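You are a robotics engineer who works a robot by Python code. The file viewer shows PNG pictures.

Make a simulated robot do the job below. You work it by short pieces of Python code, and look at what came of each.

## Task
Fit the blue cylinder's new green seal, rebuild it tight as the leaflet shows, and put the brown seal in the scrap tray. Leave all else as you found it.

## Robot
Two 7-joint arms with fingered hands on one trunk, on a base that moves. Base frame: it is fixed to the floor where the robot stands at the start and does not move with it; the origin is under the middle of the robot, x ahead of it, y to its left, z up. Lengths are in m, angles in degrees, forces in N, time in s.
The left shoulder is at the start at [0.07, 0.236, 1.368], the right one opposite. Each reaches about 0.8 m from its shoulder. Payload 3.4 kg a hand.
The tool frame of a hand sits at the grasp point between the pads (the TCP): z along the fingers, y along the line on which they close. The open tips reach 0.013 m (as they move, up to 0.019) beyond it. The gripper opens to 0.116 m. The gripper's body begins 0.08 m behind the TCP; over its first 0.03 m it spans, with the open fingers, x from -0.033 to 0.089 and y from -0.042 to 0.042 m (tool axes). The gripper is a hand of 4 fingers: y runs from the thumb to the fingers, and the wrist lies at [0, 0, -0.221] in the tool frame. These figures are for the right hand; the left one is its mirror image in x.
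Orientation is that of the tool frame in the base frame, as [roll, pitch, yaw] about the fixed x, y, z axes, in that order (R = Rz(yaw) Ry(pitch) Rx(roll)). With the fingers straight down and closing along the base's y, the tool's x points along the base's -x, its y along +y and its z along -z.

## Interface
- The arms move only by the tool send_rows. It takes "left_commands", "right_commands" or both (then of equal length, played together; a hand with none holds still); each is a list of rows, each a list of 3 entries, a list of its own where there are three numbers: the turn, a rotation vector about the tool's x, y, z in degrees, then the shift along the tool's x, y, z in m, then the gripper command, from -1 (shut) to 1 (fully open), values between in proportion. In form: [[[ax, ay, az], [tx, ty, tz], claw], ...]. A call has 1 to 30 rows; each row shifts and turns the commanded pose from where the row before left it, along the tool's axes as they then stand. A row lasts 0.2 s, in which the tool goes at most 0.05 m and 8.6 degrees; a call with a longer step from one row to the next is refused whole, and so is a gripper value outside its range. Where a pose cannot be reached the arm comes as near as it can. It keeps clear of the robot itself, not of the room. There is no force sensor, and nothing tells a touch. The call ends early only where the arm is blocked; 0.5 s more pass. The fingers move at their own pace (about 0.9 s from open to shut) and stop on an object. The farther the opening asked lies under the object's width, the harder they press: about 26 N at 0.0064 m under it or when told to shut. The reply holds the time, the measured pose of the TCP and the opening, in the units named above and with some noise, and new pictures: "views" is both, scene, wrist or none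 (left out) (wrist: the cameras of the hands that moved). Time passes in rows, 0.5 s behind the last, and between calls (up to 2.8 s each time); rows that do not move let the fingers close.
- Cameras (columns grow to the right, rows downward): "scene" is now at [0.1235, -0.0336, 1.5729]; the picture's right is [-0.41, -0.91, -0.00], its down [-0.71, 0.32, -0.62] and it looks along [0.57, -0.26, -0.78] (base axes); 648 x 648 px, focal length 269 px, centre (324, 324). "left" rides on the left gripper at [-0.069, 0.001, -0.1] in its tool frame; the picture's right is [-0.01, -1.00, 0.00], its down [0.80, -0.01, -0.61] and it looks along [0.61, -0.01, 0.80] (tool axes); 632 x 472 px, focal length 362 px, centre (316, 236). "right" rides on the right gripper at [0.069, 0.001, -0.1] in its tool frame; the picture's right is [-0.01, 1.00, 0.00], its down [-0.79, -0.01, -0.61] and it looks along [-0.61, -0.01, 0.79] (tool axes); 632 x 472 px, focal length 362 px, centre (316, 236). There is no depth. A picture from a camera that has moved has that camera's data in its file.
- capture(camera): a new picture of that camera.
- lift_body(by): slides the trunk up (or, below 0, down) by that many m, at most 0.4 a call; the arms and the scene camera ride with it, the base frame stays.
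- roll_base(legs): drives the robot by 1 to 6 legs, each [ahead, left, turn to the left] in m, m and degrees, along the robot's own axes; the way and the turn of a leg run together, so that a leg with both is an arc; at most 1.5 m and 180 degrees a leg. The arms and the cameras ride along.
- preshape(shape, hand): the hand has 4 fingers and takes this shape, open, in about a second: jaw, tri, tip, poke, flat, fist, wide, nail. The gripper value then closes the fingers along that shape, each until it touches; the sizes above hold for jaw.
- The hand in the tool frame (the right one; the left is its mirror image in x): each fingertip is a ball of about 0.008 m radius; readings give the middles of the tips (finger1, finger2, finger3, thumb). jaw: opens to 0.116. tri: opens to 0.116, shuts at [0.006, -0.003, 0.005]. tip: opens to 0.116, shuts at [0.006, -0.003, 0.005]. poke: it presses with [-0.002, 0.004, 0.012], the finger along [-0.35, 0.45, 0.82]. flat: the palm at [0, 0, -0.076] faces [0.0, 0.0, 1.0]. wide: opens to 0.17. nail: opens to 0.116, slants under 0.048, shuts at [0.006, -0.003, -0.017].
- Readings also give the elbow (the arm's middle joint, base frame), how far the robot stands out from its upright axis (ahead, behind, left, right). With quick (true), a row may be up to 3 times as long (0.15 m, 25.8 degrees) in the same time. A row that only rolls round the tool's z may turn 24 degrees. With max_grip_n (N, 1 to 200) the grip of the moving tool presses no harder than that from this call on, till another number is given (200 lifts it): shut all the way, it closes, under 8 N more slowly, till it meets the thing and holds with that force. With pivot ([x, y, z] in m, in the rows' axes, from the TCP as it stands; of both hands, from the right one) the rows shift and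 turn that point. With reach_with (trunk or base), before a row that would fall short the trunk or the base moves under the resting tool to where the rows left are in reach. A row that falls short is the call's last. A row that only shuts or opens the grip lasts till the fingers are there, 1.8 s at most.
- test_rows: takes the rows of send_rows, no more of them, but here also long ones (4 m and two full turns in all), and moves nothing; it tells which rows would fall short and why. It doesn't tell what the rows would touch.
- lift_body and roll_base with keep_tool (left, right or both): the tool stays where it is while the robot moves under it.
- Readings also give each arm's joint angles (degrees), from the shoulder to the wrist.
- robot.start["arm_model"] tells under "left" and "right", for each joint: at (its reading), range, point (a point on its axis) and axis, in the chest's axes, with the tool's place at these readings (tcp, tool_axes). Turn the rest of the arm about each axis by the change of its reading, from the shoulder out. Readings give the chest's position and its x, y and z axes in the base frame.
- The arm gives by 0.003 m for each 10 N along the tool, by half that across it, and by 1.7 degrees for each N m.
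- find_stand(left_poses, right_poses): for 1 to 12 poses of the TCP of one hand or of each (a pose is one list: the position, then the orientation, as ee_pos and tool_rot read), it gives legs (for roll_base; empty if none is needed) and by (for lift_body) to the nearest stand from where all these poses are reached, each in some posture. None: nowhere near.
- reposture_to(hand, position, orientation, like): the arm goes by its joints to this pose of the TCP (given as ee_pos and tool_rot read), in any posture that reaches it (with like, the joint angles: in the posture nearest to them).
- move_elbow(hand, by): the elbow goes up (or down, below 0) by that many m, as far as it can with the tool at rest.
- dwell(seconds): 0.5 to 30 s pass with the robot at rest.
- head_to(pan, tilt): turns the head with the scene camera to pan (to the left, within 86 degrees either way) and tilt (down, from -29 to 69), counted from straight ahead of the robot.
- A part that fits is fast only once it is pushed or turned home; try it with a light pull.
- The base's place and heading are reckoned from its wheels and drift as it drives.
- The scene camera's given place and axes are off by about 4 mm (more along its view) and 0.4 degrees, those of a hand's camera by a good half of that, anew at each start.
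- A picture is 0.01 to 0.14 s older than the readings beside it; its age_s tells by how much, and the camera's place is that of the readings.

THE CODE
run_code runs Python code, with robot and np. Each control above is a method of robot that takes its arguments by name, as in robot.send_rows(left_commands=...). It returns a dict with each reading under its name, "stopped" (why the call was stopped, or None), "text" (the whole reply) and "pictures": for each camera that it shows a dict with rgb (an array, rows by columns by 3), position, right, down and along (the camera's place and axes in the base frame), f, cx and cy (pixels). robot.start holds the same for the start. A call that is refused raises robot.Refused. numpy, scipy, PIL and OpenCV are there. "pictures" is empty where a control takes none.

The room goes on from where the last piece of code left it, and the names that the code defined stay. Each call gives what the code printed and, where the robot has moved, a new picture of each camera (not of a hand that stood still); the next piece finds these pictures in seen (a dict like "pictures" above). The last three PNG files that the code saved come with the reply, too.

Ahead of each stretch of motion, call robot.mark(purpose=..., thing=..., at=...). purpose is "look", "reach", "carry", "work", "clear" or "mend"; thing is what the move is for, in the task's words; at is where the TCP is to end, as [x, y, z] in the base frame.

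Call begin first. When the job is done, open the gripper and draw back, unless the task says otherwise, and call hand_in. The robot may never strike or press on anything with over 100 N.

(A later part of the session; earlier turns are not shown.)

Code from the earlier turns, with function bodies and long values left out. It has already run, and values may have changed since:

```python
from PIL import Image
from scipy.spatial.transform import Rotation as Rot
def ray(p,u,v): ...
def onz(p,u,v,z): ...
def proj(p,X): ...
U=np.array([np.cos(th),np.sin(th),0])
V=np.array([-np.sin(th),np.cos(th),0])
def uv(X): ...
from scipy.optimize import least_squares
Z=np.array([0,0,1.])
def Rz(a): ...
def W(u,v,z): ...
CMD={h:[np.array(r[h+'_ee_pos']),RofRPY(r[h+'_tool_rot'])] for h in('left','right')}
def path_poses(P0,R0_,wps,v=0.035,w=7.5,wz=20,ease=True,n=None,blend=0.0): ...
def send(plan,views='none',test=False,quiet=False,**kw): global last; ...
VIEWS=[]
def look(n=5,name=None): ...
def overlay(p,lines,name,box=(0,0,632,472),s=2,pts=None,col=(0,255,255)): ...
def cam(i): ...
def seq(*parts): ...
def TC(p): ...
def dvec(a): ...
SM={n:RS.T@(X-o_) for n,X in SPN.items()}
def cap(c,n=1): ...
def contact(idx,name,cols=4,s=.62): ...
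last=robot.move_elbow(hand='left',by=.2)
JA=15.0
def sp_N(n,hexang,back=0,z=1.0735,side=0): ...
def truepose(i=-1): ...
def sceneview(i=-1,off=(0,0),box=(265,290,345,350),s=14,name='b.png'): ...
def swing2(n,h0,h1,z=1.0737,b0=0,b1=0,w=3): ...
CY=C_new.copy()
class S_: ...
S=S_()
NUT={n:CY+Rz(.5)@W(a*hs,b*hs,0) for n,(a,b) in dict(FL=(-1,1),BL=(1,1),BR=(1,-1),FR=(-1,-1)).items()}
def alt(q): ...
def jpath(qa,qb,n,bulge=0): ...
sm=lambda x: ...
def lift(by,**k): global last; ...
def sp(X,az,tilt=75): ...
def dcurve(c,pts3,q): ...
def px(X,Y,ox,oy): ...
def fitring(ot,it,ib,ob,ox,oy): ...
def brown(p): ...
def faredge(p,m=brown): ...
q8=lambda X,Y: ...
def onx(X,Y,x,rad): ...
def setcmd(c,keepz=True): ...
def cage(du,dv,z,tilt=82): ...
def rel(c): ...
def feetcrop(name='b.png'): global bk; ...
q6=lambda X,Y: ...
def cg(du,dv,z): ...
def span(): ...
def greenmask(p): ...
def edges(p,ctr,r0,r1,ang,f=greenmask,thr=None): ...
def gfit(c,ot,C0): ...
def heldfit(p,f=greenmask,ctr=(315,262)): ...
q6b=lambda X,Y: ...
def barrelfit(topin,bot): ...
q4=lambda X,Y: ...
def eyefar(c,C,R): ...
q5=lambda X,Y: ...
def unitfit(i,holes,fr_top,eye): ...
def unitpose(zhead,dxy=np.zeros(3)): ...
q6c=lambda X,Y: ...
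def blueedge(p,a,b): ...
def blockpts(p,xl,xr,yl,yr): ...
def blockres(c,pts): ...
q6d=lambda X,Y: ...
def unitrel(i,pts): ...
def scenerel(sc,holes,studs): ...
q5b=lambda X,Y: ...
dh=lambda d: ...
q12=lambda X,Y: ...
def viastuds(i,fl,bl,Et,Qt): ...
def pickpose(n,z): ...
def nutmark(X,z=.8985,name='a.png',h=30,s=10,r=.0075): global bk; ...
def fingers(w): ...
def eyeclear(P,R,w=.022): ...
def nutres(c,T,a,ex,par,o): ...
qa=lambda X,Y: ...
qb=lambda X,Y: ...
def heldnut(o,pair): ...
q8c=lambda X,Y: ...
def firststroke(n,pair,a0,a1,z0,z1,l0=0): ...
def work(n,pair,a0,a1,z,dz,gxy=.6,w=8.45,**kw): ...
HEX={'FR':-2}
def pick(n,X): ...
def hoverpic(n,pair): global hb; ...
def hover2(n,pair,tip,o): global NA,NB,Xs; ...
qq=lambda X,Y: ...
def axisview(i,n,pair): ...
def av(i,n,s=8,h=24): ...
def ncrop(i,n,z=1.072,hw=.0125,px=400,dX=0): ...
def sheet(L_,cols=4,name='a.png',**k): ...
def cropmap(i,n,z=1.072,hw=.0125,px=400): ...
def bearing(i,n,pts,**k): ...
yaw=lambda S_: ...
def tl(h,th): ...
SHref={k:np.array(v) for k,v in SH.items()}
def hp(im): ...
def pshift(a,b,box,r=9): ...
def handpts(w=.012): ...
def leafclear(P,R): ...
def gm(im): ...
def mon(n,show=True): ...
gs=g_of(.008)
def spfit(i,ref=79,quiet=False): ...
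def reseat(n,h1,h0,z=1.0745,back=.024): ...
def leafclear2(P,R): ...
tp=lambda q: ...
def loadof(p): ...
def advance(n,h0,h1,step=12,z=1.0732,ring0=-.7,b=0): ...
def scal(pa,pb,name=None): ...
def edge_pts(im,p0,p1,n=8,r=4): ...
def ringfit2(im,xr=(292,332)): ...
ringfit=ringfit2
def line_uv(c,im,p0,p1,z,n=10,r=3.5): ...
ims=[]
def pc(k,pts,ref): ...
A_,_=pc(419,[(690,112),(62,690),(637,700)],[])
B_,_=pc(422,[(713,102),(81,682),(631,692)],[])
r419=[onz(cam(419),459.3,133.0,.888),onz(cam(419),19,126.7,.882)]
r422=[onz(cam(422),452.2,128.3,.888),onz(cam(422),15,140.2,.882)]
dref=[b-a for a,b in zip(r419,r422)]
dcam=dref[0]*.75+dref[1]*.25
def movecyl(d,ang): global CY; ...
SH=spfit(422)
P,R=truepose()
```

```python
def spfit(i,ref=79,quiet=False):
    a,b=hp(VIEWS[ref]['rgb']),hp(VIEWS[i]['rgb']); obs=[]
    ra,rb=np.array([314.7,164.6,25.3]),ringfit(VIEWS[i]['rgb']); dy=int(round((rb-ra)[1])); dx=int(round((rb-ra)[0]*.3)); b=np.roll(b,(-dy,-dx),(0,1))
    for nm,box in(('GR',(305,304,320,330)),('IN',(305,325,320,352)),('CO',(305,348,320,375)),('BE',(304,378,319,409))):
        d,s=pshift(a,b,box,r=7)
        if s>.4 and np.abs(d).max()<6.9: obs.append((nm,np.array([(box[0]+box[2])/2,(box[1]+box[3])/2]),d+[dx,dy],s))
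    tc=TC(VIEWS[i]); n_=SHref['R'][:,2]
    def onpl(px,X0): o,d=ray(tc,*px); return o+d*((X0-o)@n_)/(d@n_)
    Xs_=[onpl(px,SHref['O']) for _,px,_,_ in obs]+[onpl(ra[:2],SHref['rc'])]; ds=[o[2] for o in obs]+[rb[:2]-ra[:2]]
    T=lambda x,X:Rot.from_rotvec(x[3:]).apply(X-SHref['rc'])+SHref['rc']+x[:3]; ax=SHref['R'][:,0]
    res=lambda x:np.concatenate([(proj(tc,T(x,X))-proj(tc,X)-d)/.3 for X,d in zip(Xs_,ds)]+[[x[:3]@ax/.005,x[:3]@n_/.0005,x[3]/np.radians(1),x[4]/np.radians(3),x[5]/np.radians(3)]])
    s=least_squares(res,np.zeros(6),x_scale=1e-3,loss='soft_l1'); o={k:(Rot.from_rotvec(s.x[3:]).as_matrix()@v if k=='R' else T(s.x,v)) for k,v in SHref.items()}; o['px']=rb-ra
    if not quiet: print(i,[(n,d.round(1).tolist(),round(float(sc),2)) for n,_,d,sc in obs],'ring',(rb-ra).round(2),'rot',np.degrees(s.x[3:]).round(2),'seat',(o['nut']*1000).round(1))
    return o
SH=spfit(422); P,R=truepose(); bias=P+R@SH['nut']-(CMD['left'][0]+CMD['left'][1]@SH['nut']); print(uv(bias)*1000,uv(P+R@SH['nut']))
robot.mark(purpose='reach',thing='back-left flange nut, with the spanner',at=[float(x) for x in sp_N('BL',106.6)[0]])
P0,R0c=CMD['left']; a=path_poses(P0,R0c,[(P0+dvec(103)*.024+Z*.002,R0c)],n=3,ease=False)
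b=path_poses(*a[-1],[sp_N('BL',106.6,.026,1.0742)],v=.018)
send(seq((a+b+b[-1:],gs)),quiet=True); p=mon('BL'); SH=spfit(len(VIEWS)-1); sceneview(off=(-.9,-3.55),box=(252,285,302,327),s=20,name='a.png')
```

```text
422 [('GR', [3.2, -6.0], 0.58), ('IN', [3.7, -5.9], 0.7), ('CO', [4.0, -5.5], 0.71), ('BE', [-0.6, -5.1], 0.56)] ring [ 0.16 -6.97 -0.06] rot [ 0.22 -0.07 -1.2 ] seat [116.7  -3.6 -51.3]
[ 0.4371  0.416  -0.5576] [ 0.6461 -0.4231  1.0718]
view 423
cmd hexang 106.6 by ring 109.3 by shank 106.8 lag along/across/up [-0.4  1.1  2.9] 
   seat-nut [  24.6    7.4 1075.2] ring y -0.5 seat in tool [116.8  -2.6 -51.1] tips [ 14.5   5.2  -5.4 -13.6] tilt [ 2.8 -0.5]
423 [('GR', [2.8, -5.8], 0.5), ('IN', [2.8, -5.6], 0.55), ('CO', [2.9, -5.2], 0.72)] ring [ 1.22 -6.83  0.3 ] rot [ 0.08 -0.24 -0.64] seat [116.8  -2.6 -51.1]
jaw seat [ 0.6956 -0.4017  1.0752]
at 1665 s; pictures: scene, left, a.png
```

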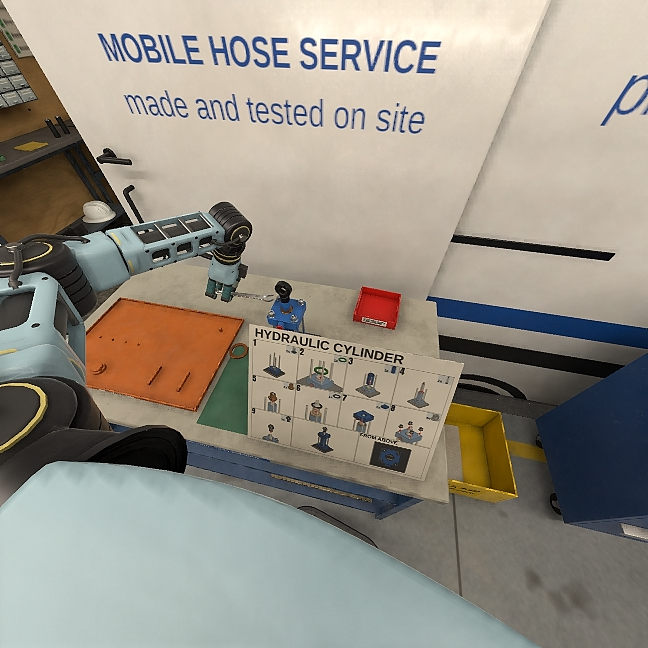

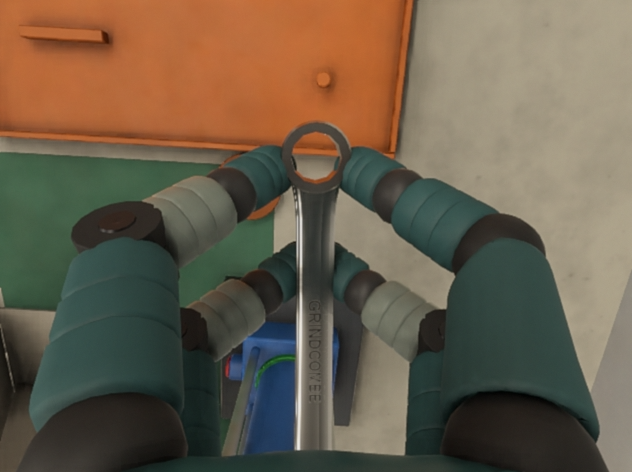

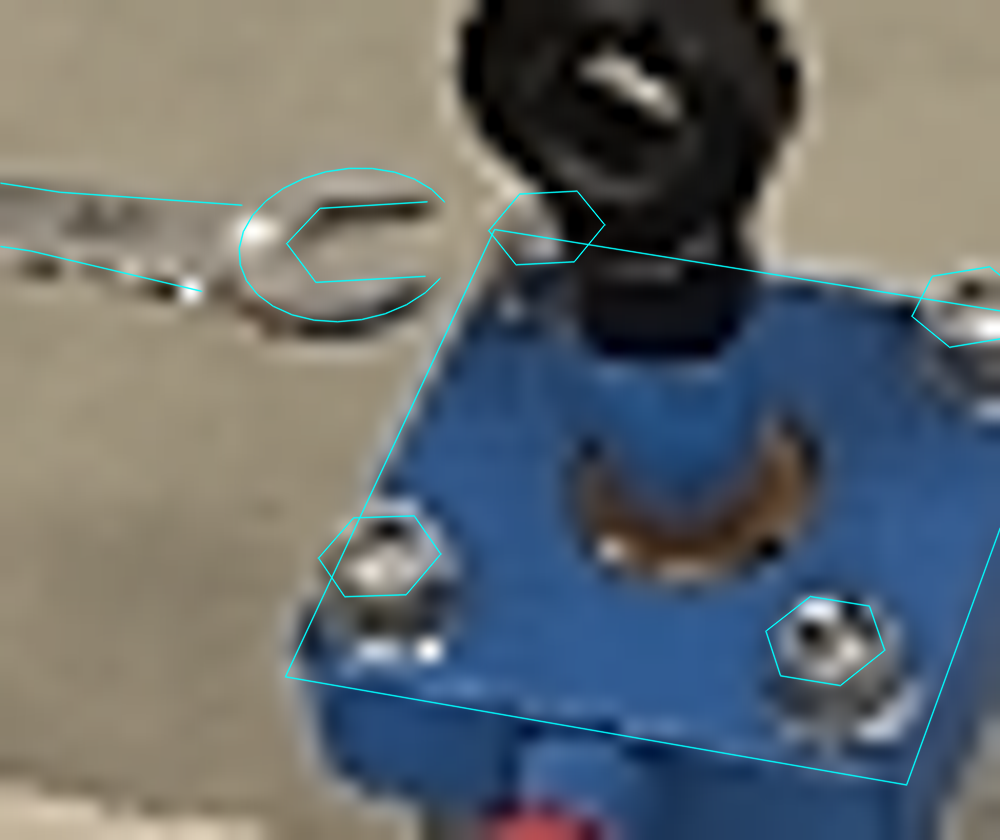

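```python
CURVE={}
def mon(n):
    p=look(4); i=len(VIEWS)-1; P,R=truepose(); Pc,Rc=CMD['left']; hh=Rc@SH['R'][:,0]; h=np.degrees(np.arctan2(hh@V,hh@U)); e=P-bias-Pc
    S_=spfit(i,quiet=True); ring=P+R@S_['rc']; seat=P+R@S_['nut']; d=ring-(NUT[n]+Z*1.07); off=np.degrees(np.arctan2(SM['nut'][1],SM['rc'][0])); tl_=np.array(last['chest axes'])[2,:2]*1000
    print('  cmd',round(h+JA,1),'jaw',round(np.degrees(np.arctan2(d@V,d@U))+off+JA,1),'lag',np.round([e@dvec(h)*1000,e@dvec(h+90)*1000,e[2]*1000],1),'seat-nut',np.round([(seat-NUT[n])@dvec(h)*1000,(seat-NUT[n])@dvec(h+90)*1000,seat[2]*1000],1),'ring px',S_['px'][:2].round(1),'tips',np.round(np.array(p['tips'])[:,1]*1000,1),'tilt',tl_.round(1))
    p['scene']=cap('scene',6); p['S']=S_; p['lag']=e@dvec(h+90)*1000; p['tilt']=tl_; CURVE.setdefault(n,[]).append(i); return p
def advance(n,h0,h1,step=4,z=1.0732,x0=1.,b=0,lim=3.):
    h=h0
    while h>h1+1e-6:
        h2=max(h1,h-step); send(seq((swing2(n,h,h2,z=z,b0=b,b1=b,w=3.1),gs)),quiet=True); h=h2; p=mon(n)
        if last['stopped'] or x0-p['S']['px'][0]>lim or p['lag']>3.5: print('LOAD'); break
    return h
P,R=truepose(); bias=P+R@SH['nut']-(CMD['left'][0]+CMD['left'][1]@SH['nut'])+V*.0007; print(uv(bias)*1000)
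robot.mark(purpose='work',thing='tighten the back-left flange nut with the spanner',at=[float(x) for x in sp_N('BL',90)[0]])
on=path_poses(*CMD['left'],[sp_N('BL',106.6,.019,1.0735),sp_N('BL',106.6,-.0005,1.0735)],v=.006)
send(seq((on+on[-1:],gs)),quiet=True); p=mon('BL'); sceneview(off=(-.9,-3.55),box=(252,285,302,327),s=20,name='a.png')
```

```text
[0.7698 0.659  0.6323]
view 424
  cmd 106.6 jaw 106.8 lag [ 0.6 -0.2 -1. ] seat-nut [   1.    -0.6 1071.8] ring px [  1.6 -10.3] tips [ 14.5   5.2  -5.4 -13.6] tilt [3.1 0.3]
jaw seat [ 0.7046 -0.426   1.0715]
at 1667 s; pictures: scene, left, a.png
```

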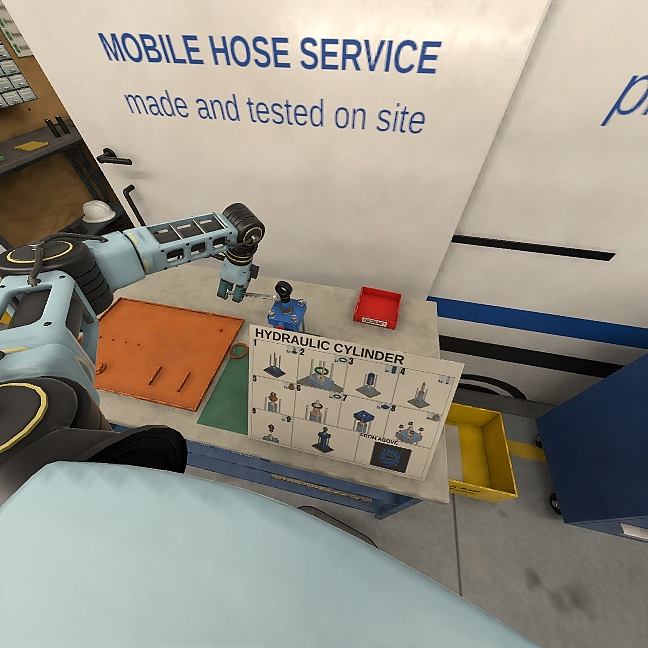

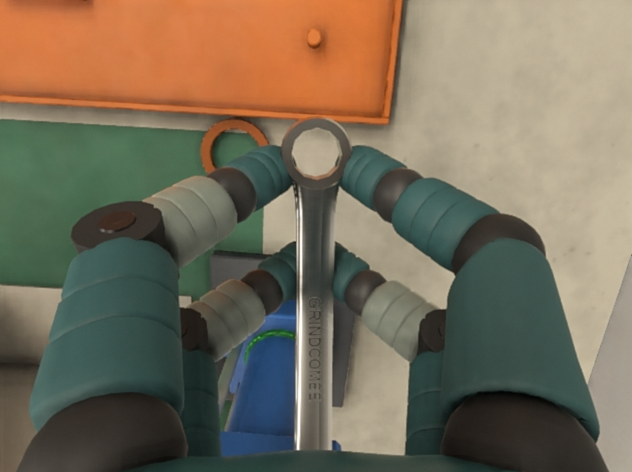

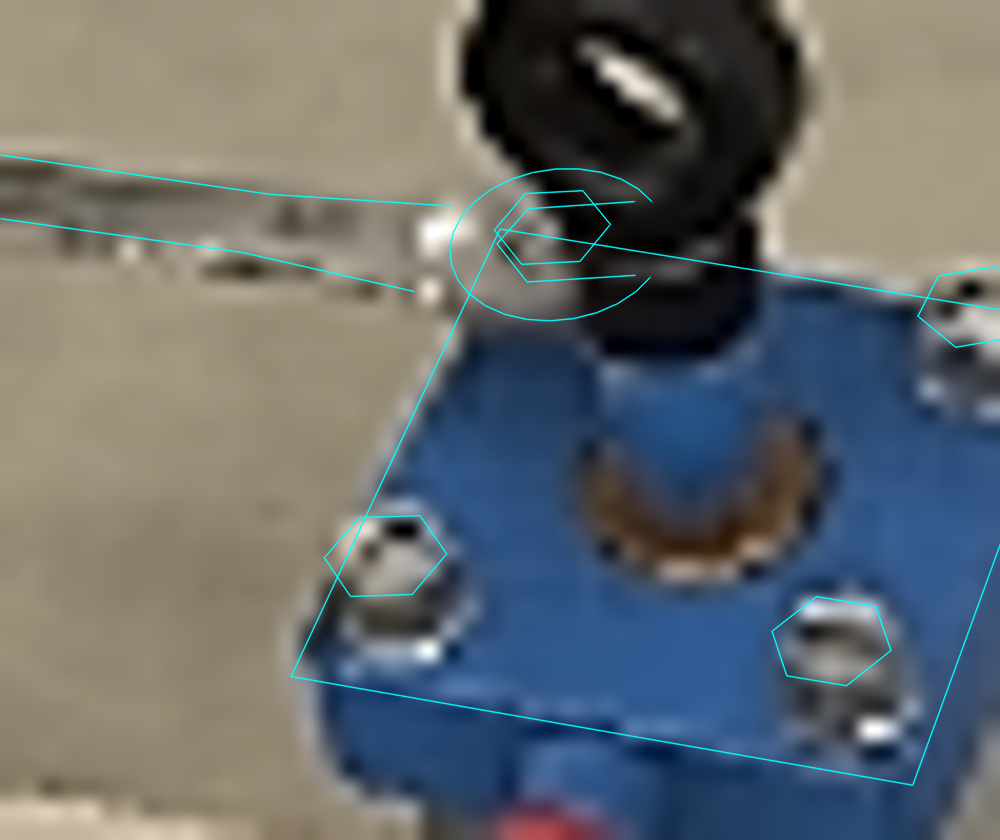

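```python
h=advance('BL',106.6,82.6,step=4,z=1.074,x0=1.6,b=.0012)
```

```text
view 425
  cmd 102.6 jaw 103.3 lag [-0.8  0.3  0.4] seat-nut [   0.8   -0.2 1072.5] ring px [ 1.1 -8.2] tips [ 14.5   5.2  -5.4 -13.6] tilt [ 2.8 -0.7]
view 426
  cmd 98.6 jaw 99.7 lag [ 0.   1.2 -0.8] seat-nut [   1.5    0.  1072. ] ring px [ 0.4 -8. ] tips [ 14.5   5.2  -5.4 -13.6] tilt [ 2.6 -0.7]
view 427
  cmd 94.6 jaw 95.6 lag [-0.   1.1  0.5] seat-nut [   1.5   -0.2 1072.6] ring px [ 0.5 -8. ] tips [ 14.5   5.2  -5.4 -13.2] tilt [ 2.7 -0.6]
view 428
  cmd 90.6 jaw 91.4 lag [-0.3  0.4  0.7] seat-nut [   1.     0.  1072.1] ring px [ 0.8 -7.4] tips [ 14.5   5.2  -5.4 -13.2] tilt [ 2.6 -0.7]
view 429
  cmd 86.6 jaw 87.5 lag [-0.1  0.7  0.6] seat-nut [   1.3    0.2 1072.2] ring px [ 0.9 -8. ] tips [ 14.5   5.2  -5.4 -13.2] tilt [ 2.6 -0.5]
view 430
  cmd 82.6 jaw 83.4 lag [0.3 0.4 0.4] seat-nut [   1.8   -1.  1072.7] ring px [ 0.4 -8. ] tips [ 14.5   5.2  -5.4 -13.2] tilt [ 2.8 -0.4]
at 1676 s; pictures: scene, left
```

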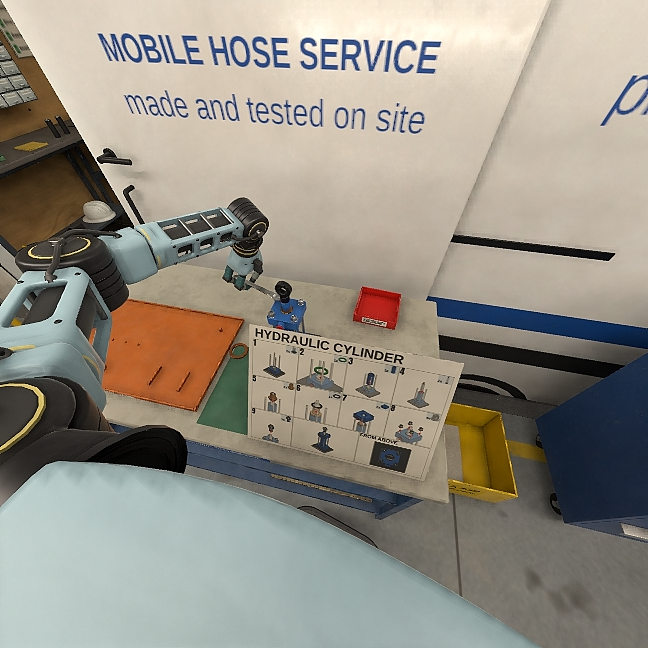

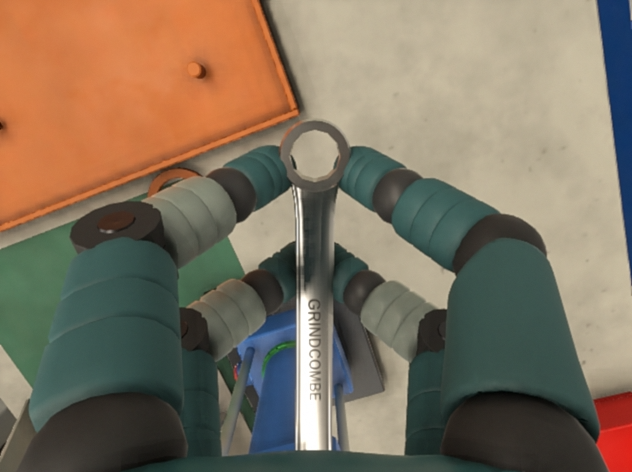

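```python
t=send(seq((swing2('BL',82.6,18,z=1.074,b0=.0012,b1=.0012,w=4),gs)),test=True)
if 'every row' in t['text']: h=advance('BL',82.6,28.6,step=6,z=1.074,x0=.7,b=.001,lim=2.2)
```

```text
every row is in reach
left fingertips at the last pose, as now bent (base frame): [[0.741, -0.574, 1.067], [0.704, -0.576, 1.057], [0.702, -0.587, 1.057], [0.737, -0.6, 1.067]]
view 431
  cmd 76.6 jaw 77.5 lag [0.4 0.5 0.5] seat-nut [   2.    -1.2 1073.4] ring px [-0.2 -9.5] tips [ 14.5   5.2  -5.4 -13.2] tilt [3. 0.]
view 432
  cmd 70.6 jaw 72.0 lag [-0.8  1.8  0.5] seat-nut [   0.8   -0.2 1072.1] ring px [-0.6 -9. ] tips [ 14.5   5.2  -5.4 -13.2] tilt [2.8 0.1]
view 433
  cmd 64.6 jaw 69.6 lag [ 0.1  7.4 -3. ] seat-nut [   2.3    0.2 1070.9] ring px [-14.4  -9.1] tips [ 16.9   5.2  -4.7 -10.4] tilt [0.5 1.5]
LOAD
at 1680 s; pictures: scene, left
```

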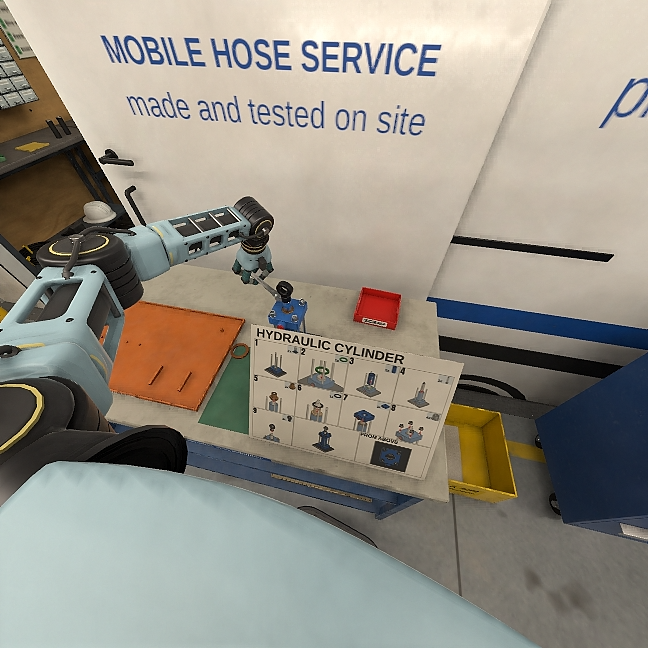

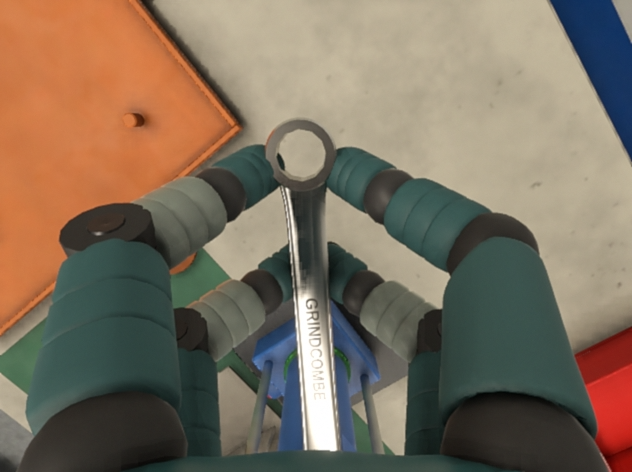

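```python
def turnto(n,h0,h1,b=.0012,z=1.074,w=3.1):
    send(seq((swing2(n,h0,h1,z=z,b0=b,b1=b,w=w),gs)),quiet=True); return mon(n)
p=turnto('BL',64.6,77,w=4.2); h=77; scal(VIEWS[423],p)
while h<92:
    p=turnto('BL',h,h+2.5); h+=2.5
    if p['S']['px'][0]>6 or p['lag']<-2.5: break
```

```text
view 434
  cmd 77.0 jaw 77.4 lag [-0.1 -0.5 -1.6] seat-nut [   1.7   -2.5 1072. ] ring px [ 0.9 -9.2] tips [ 14.1   5.2  -4.8 -13.7] tilt [ 3.4 -1. ]
static [[-0.37, 0.86], [-0.37, 0.82], [-0.25, 0.42], [-0.3, 0.63]]
eye [ 0.06 -0.09] head [ 0.04 -0.46] gland [ 0.65 -0.72] 
view 435
  cmd 79.5 jaw 80.0 lag [-0.9 -0.4 -0.9] seat-nut [   1.1   -2.4 1071.2] ring px [ 0.9 -9.4] tips [ 13.9   5.2  -4.8 -13.7] tilt [ 3.5 -0.8]
view 436
  cmd 82.0 jaw 82.5 lag [-0.1  0.2 -0.2] seat-nut [   1.6   -1.8 1072.3] ring px [ 1.8 -8.6] tips [ 12.4   5.2  -4.8 -13.7] tilt [ 3.5 -0.9]
view 437
  cmd 84.5 jaw 85.4 lag [-0.3  1.  -0.1] seat-nut [   1.5   -1.8 1072.5] ring px [ 1.8 -8.8] tips [ 12.4   4.7  -4.8 -13.7] tilt [ 3.3 -1. ]
view 438
  cmd 87.0 jaw 87.6 lag [-0.   0.3 -1. ] seat-nut [   1.8   -2.3 1072.4] ring px [ 1.9 -9.2] tips [ 13.8   4.7  -4.8 -13.7] tilt [ 3.5 -0.6]
view 439
  cmd 89.5 jaw 89.9 lag [-0.5 -0.1 -0.6] seat-nut [   1.3   -2.5 1072.5] ring px [ 1.9 -9.3] tips [ 12.6   4.7  -4.8 -13.7] tilt [ 3.4 -0.7]
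view 440
  cmd 92.0 jaw 92.6 lag [ 0.2  0.2 -0.7] seat-nut [   2.    -2.5 1072.2] ring px [ 1.4 -9.1] tips [ 14.6   4.7  -4.8 -13.7] tilt [ 3.4 -0.6]
at 1688 s; pictures: scene, left
```

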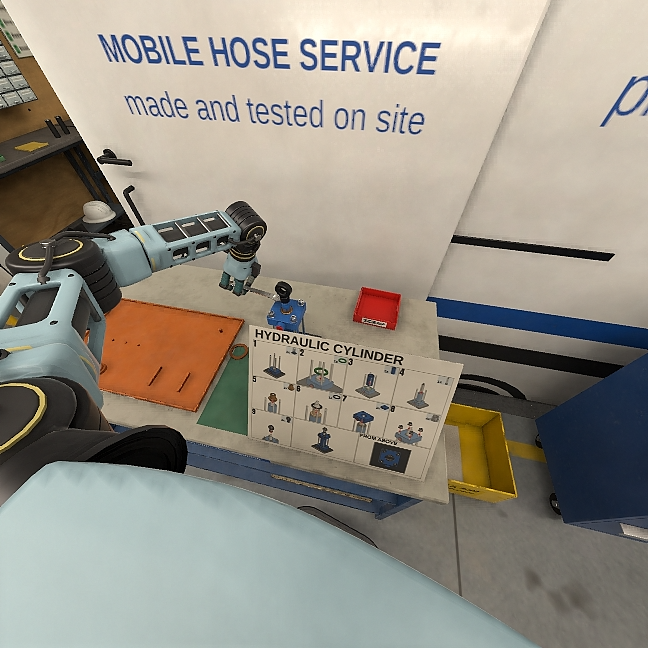

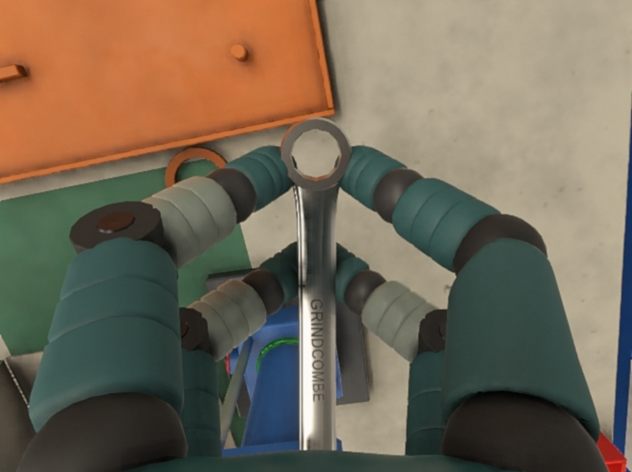

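```python
while h<99:
    p=turnto('BL',h,h+2.5); h+=2.5
    if p['S']['px'][0]>6 or p['lag']<-2.5: break
```

```text
view 441
  cmd 94.5 jaw 95.3 lag [ 0.1  0.7 -1.5] seat-nut [   1.9   -1.7 1071.5] ring px [ 1.4 -9.1] tips [ 14.6   4.7  -4.8 -14.6] tilt [ 3.4 -0.5]
view 442
  cmd 97.0 jaw 98.1 lag [-1.   1.3 -1.6] seat-nut [   0.8   -1.3 1071.6] ring px [ 0.8 -9.2] tips [ 14.6   4.7  -4.8 -13.7] tilt [ 3.4 -0.4]
view 443
  cmd 99.5 jaw 100.3 lag [-0.2  0.5 -0.1] seat-nut [   1.7   -2.  1073.1] ring px [ 0.8 -9.4] tips [ 14.6   4.7  -4.8 -14. ] tilt [ 3.3 -0.5]
at 1691 s; pictures: scene, left
```

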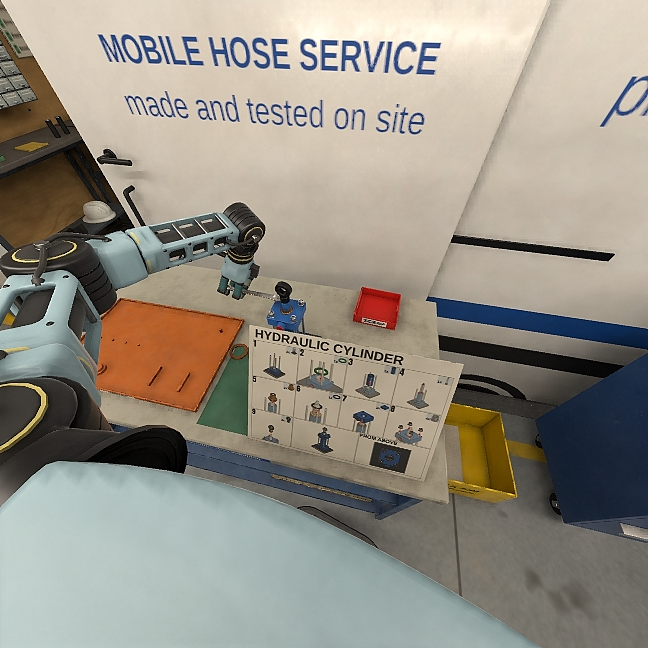

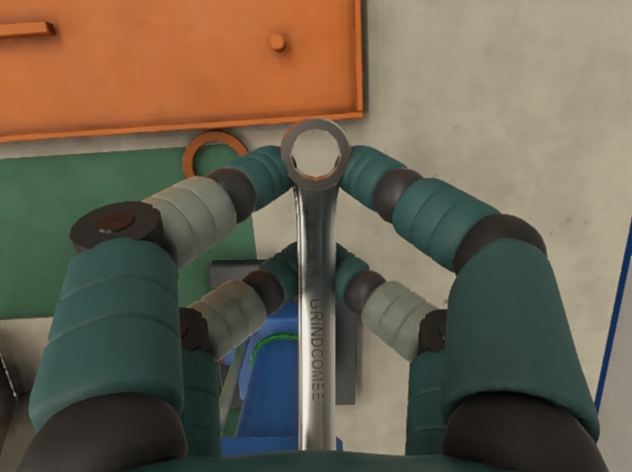

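```python
for i in range(26,50):
    p=VIEWS[i]; P,R=p['cmd']; x=R[:,0]; print(i,uv(P).round(3),round((np.degrees(np.arctan2(-x@V,-x@U))+150)%360-150),end=' | ')
contact([3,4,5,6,37,38,39,40,41,42,43,44,45,46,47,48],'a.png',cols=4,s=.62)
```

```text
26 [ 0.535 -0.301  0.945] 48 | 27 [ 0.535 -0.3    0.893] 46 | 28 [ 0.535 -0.3    0.923] 46 | 29 [ 0.534 -0.3    0.892] 46 | 30 [ 0.534 -0.3    0.892] 46 | 31 [ 0.534 -0.3    0.917] 46 | 32 [ 0.534 -0.3    0.917] 46 | 33 [ 0.549 -0.301  0.896] 90 | 34 [ 0.549 -0.235  0.945] 90 | 35 [ 0.542 -0.22   0.912] 88 | 36 [ 0.53  -0.22   0.912] 88 | 37 [ 0.518 -0.248  0.912] 88 | 38 [ 0.537 -0.221  0.905] 92 | 39 [ 0.537 -0.221  0.905] 92 | 40 [ 0.537 -0.221  0.935] 92 | 41 [ 0.537 -0.221  0.935] 92 | 42 [ 0.673 -0.275  1.078] 78 | 43 [ 0.673 -0.299  1.077] 78 | 44 [ 0.639 -0.296  1.077] 93 | 45 [ 0.606 -0.301  1.077] 108 | 46 [ 0.565 -0.322  1.077] 128 | 47 [ 0.731 -0.275  1.076] 79 | 48 [ 0.732 -0.299  1.081] 79 | 49 [ 0.632 -0.315  1.08 ] 124 |
at 1691 s; pictures: a.png
```

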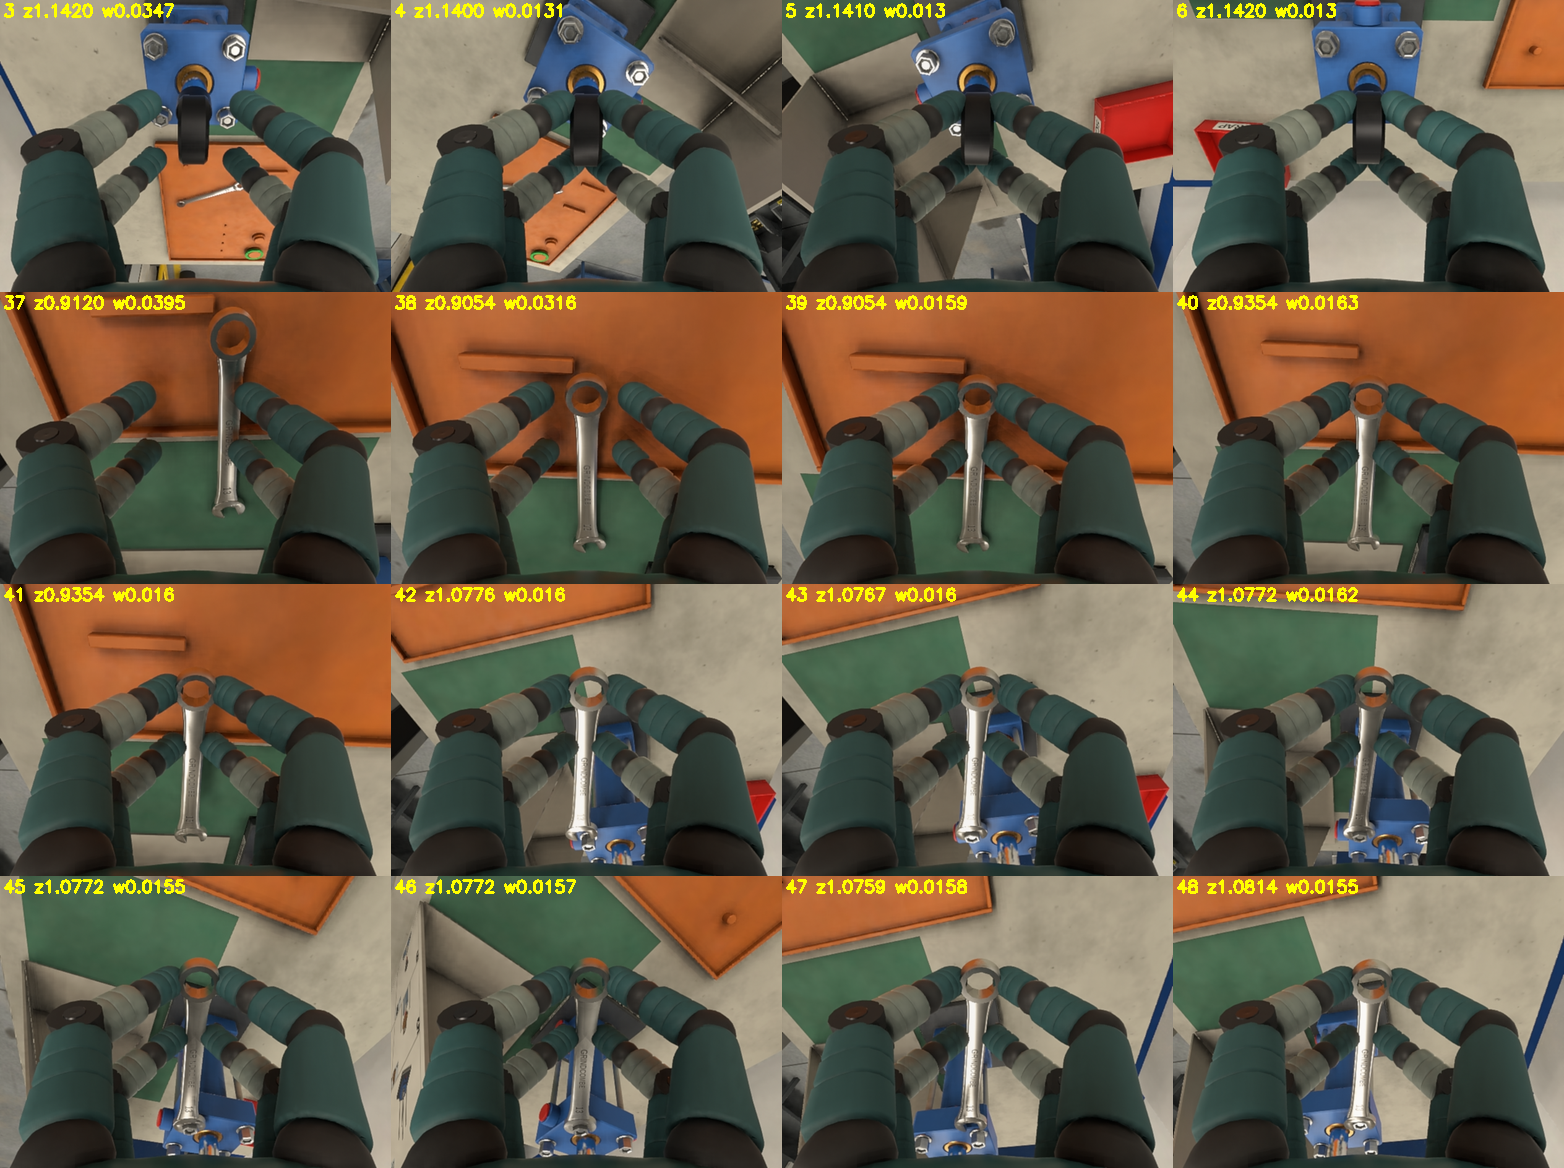

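```python
ims=[overlay(VIEWS[k],[],None,(275,375,350,430),7) for k in(42,43,44,45,46,48,49)]+[np.zeros((385,525,3),np.uint8)]*2
Image.fromarray(np.vstack([np.hstack(ims[i:i+3]) for i in(0,3,6)])).save('a.png')
Image.fromarray(np.hstack([overlay(VIEWS[k],[],None,(265,125,365,430),3.6) for k in(43,44,45,46)])).save('b.png')
```

```text
at 1691 s; pictures: a.png, b.png
```

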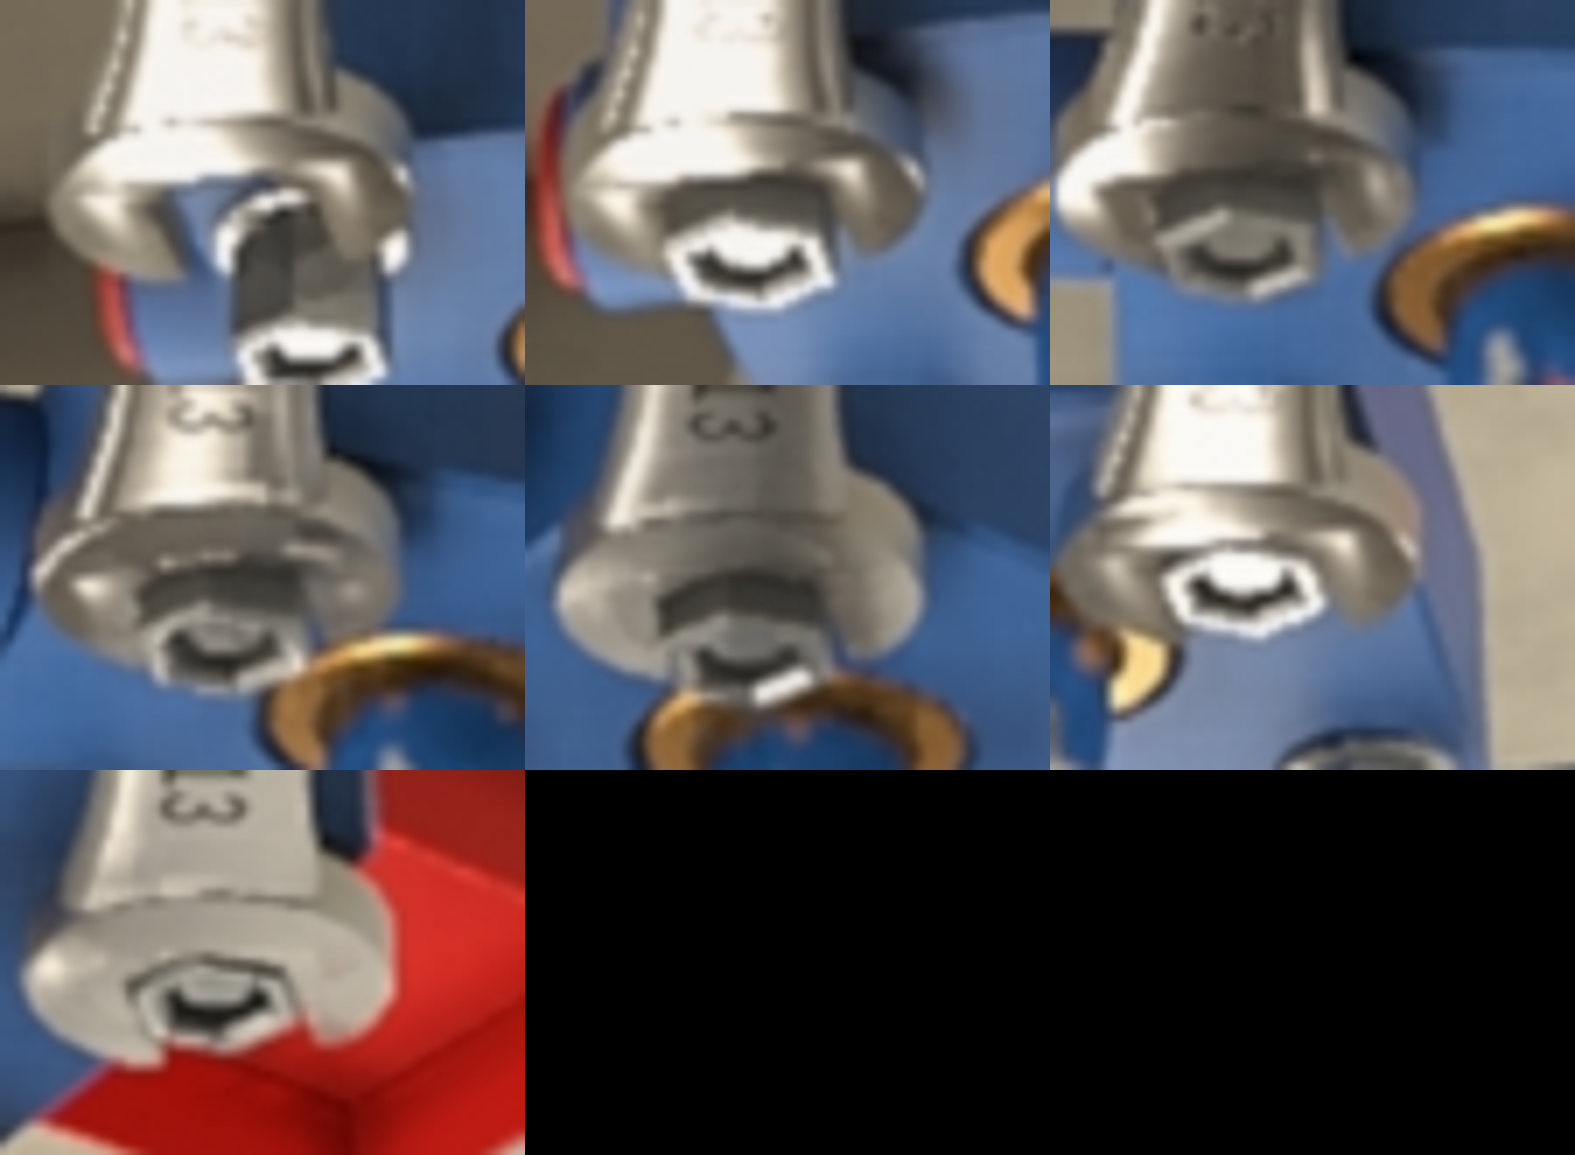

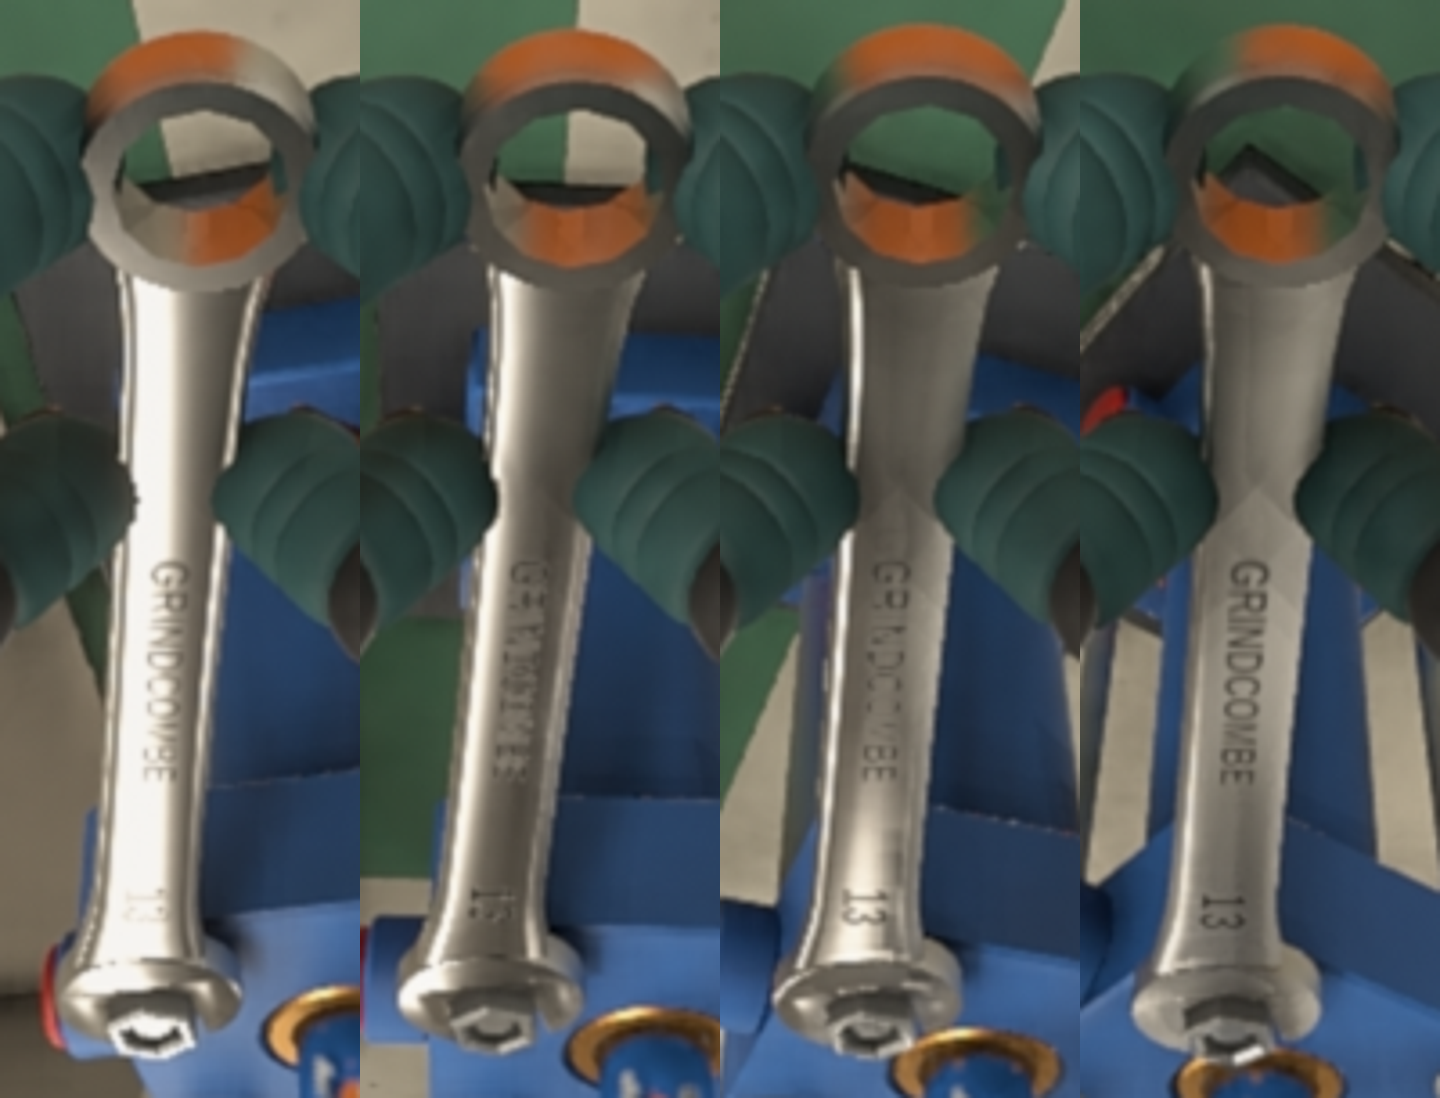

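```python
sheet([(93,'BL'),(94,'BL'),(95,'BL'),(415,'BL'),(414,'BL'),(404,'BL')],cols=3,hw=.0085,px=520,z=1.0755)
```

```text
at 1691 s; pictures: a.png
```

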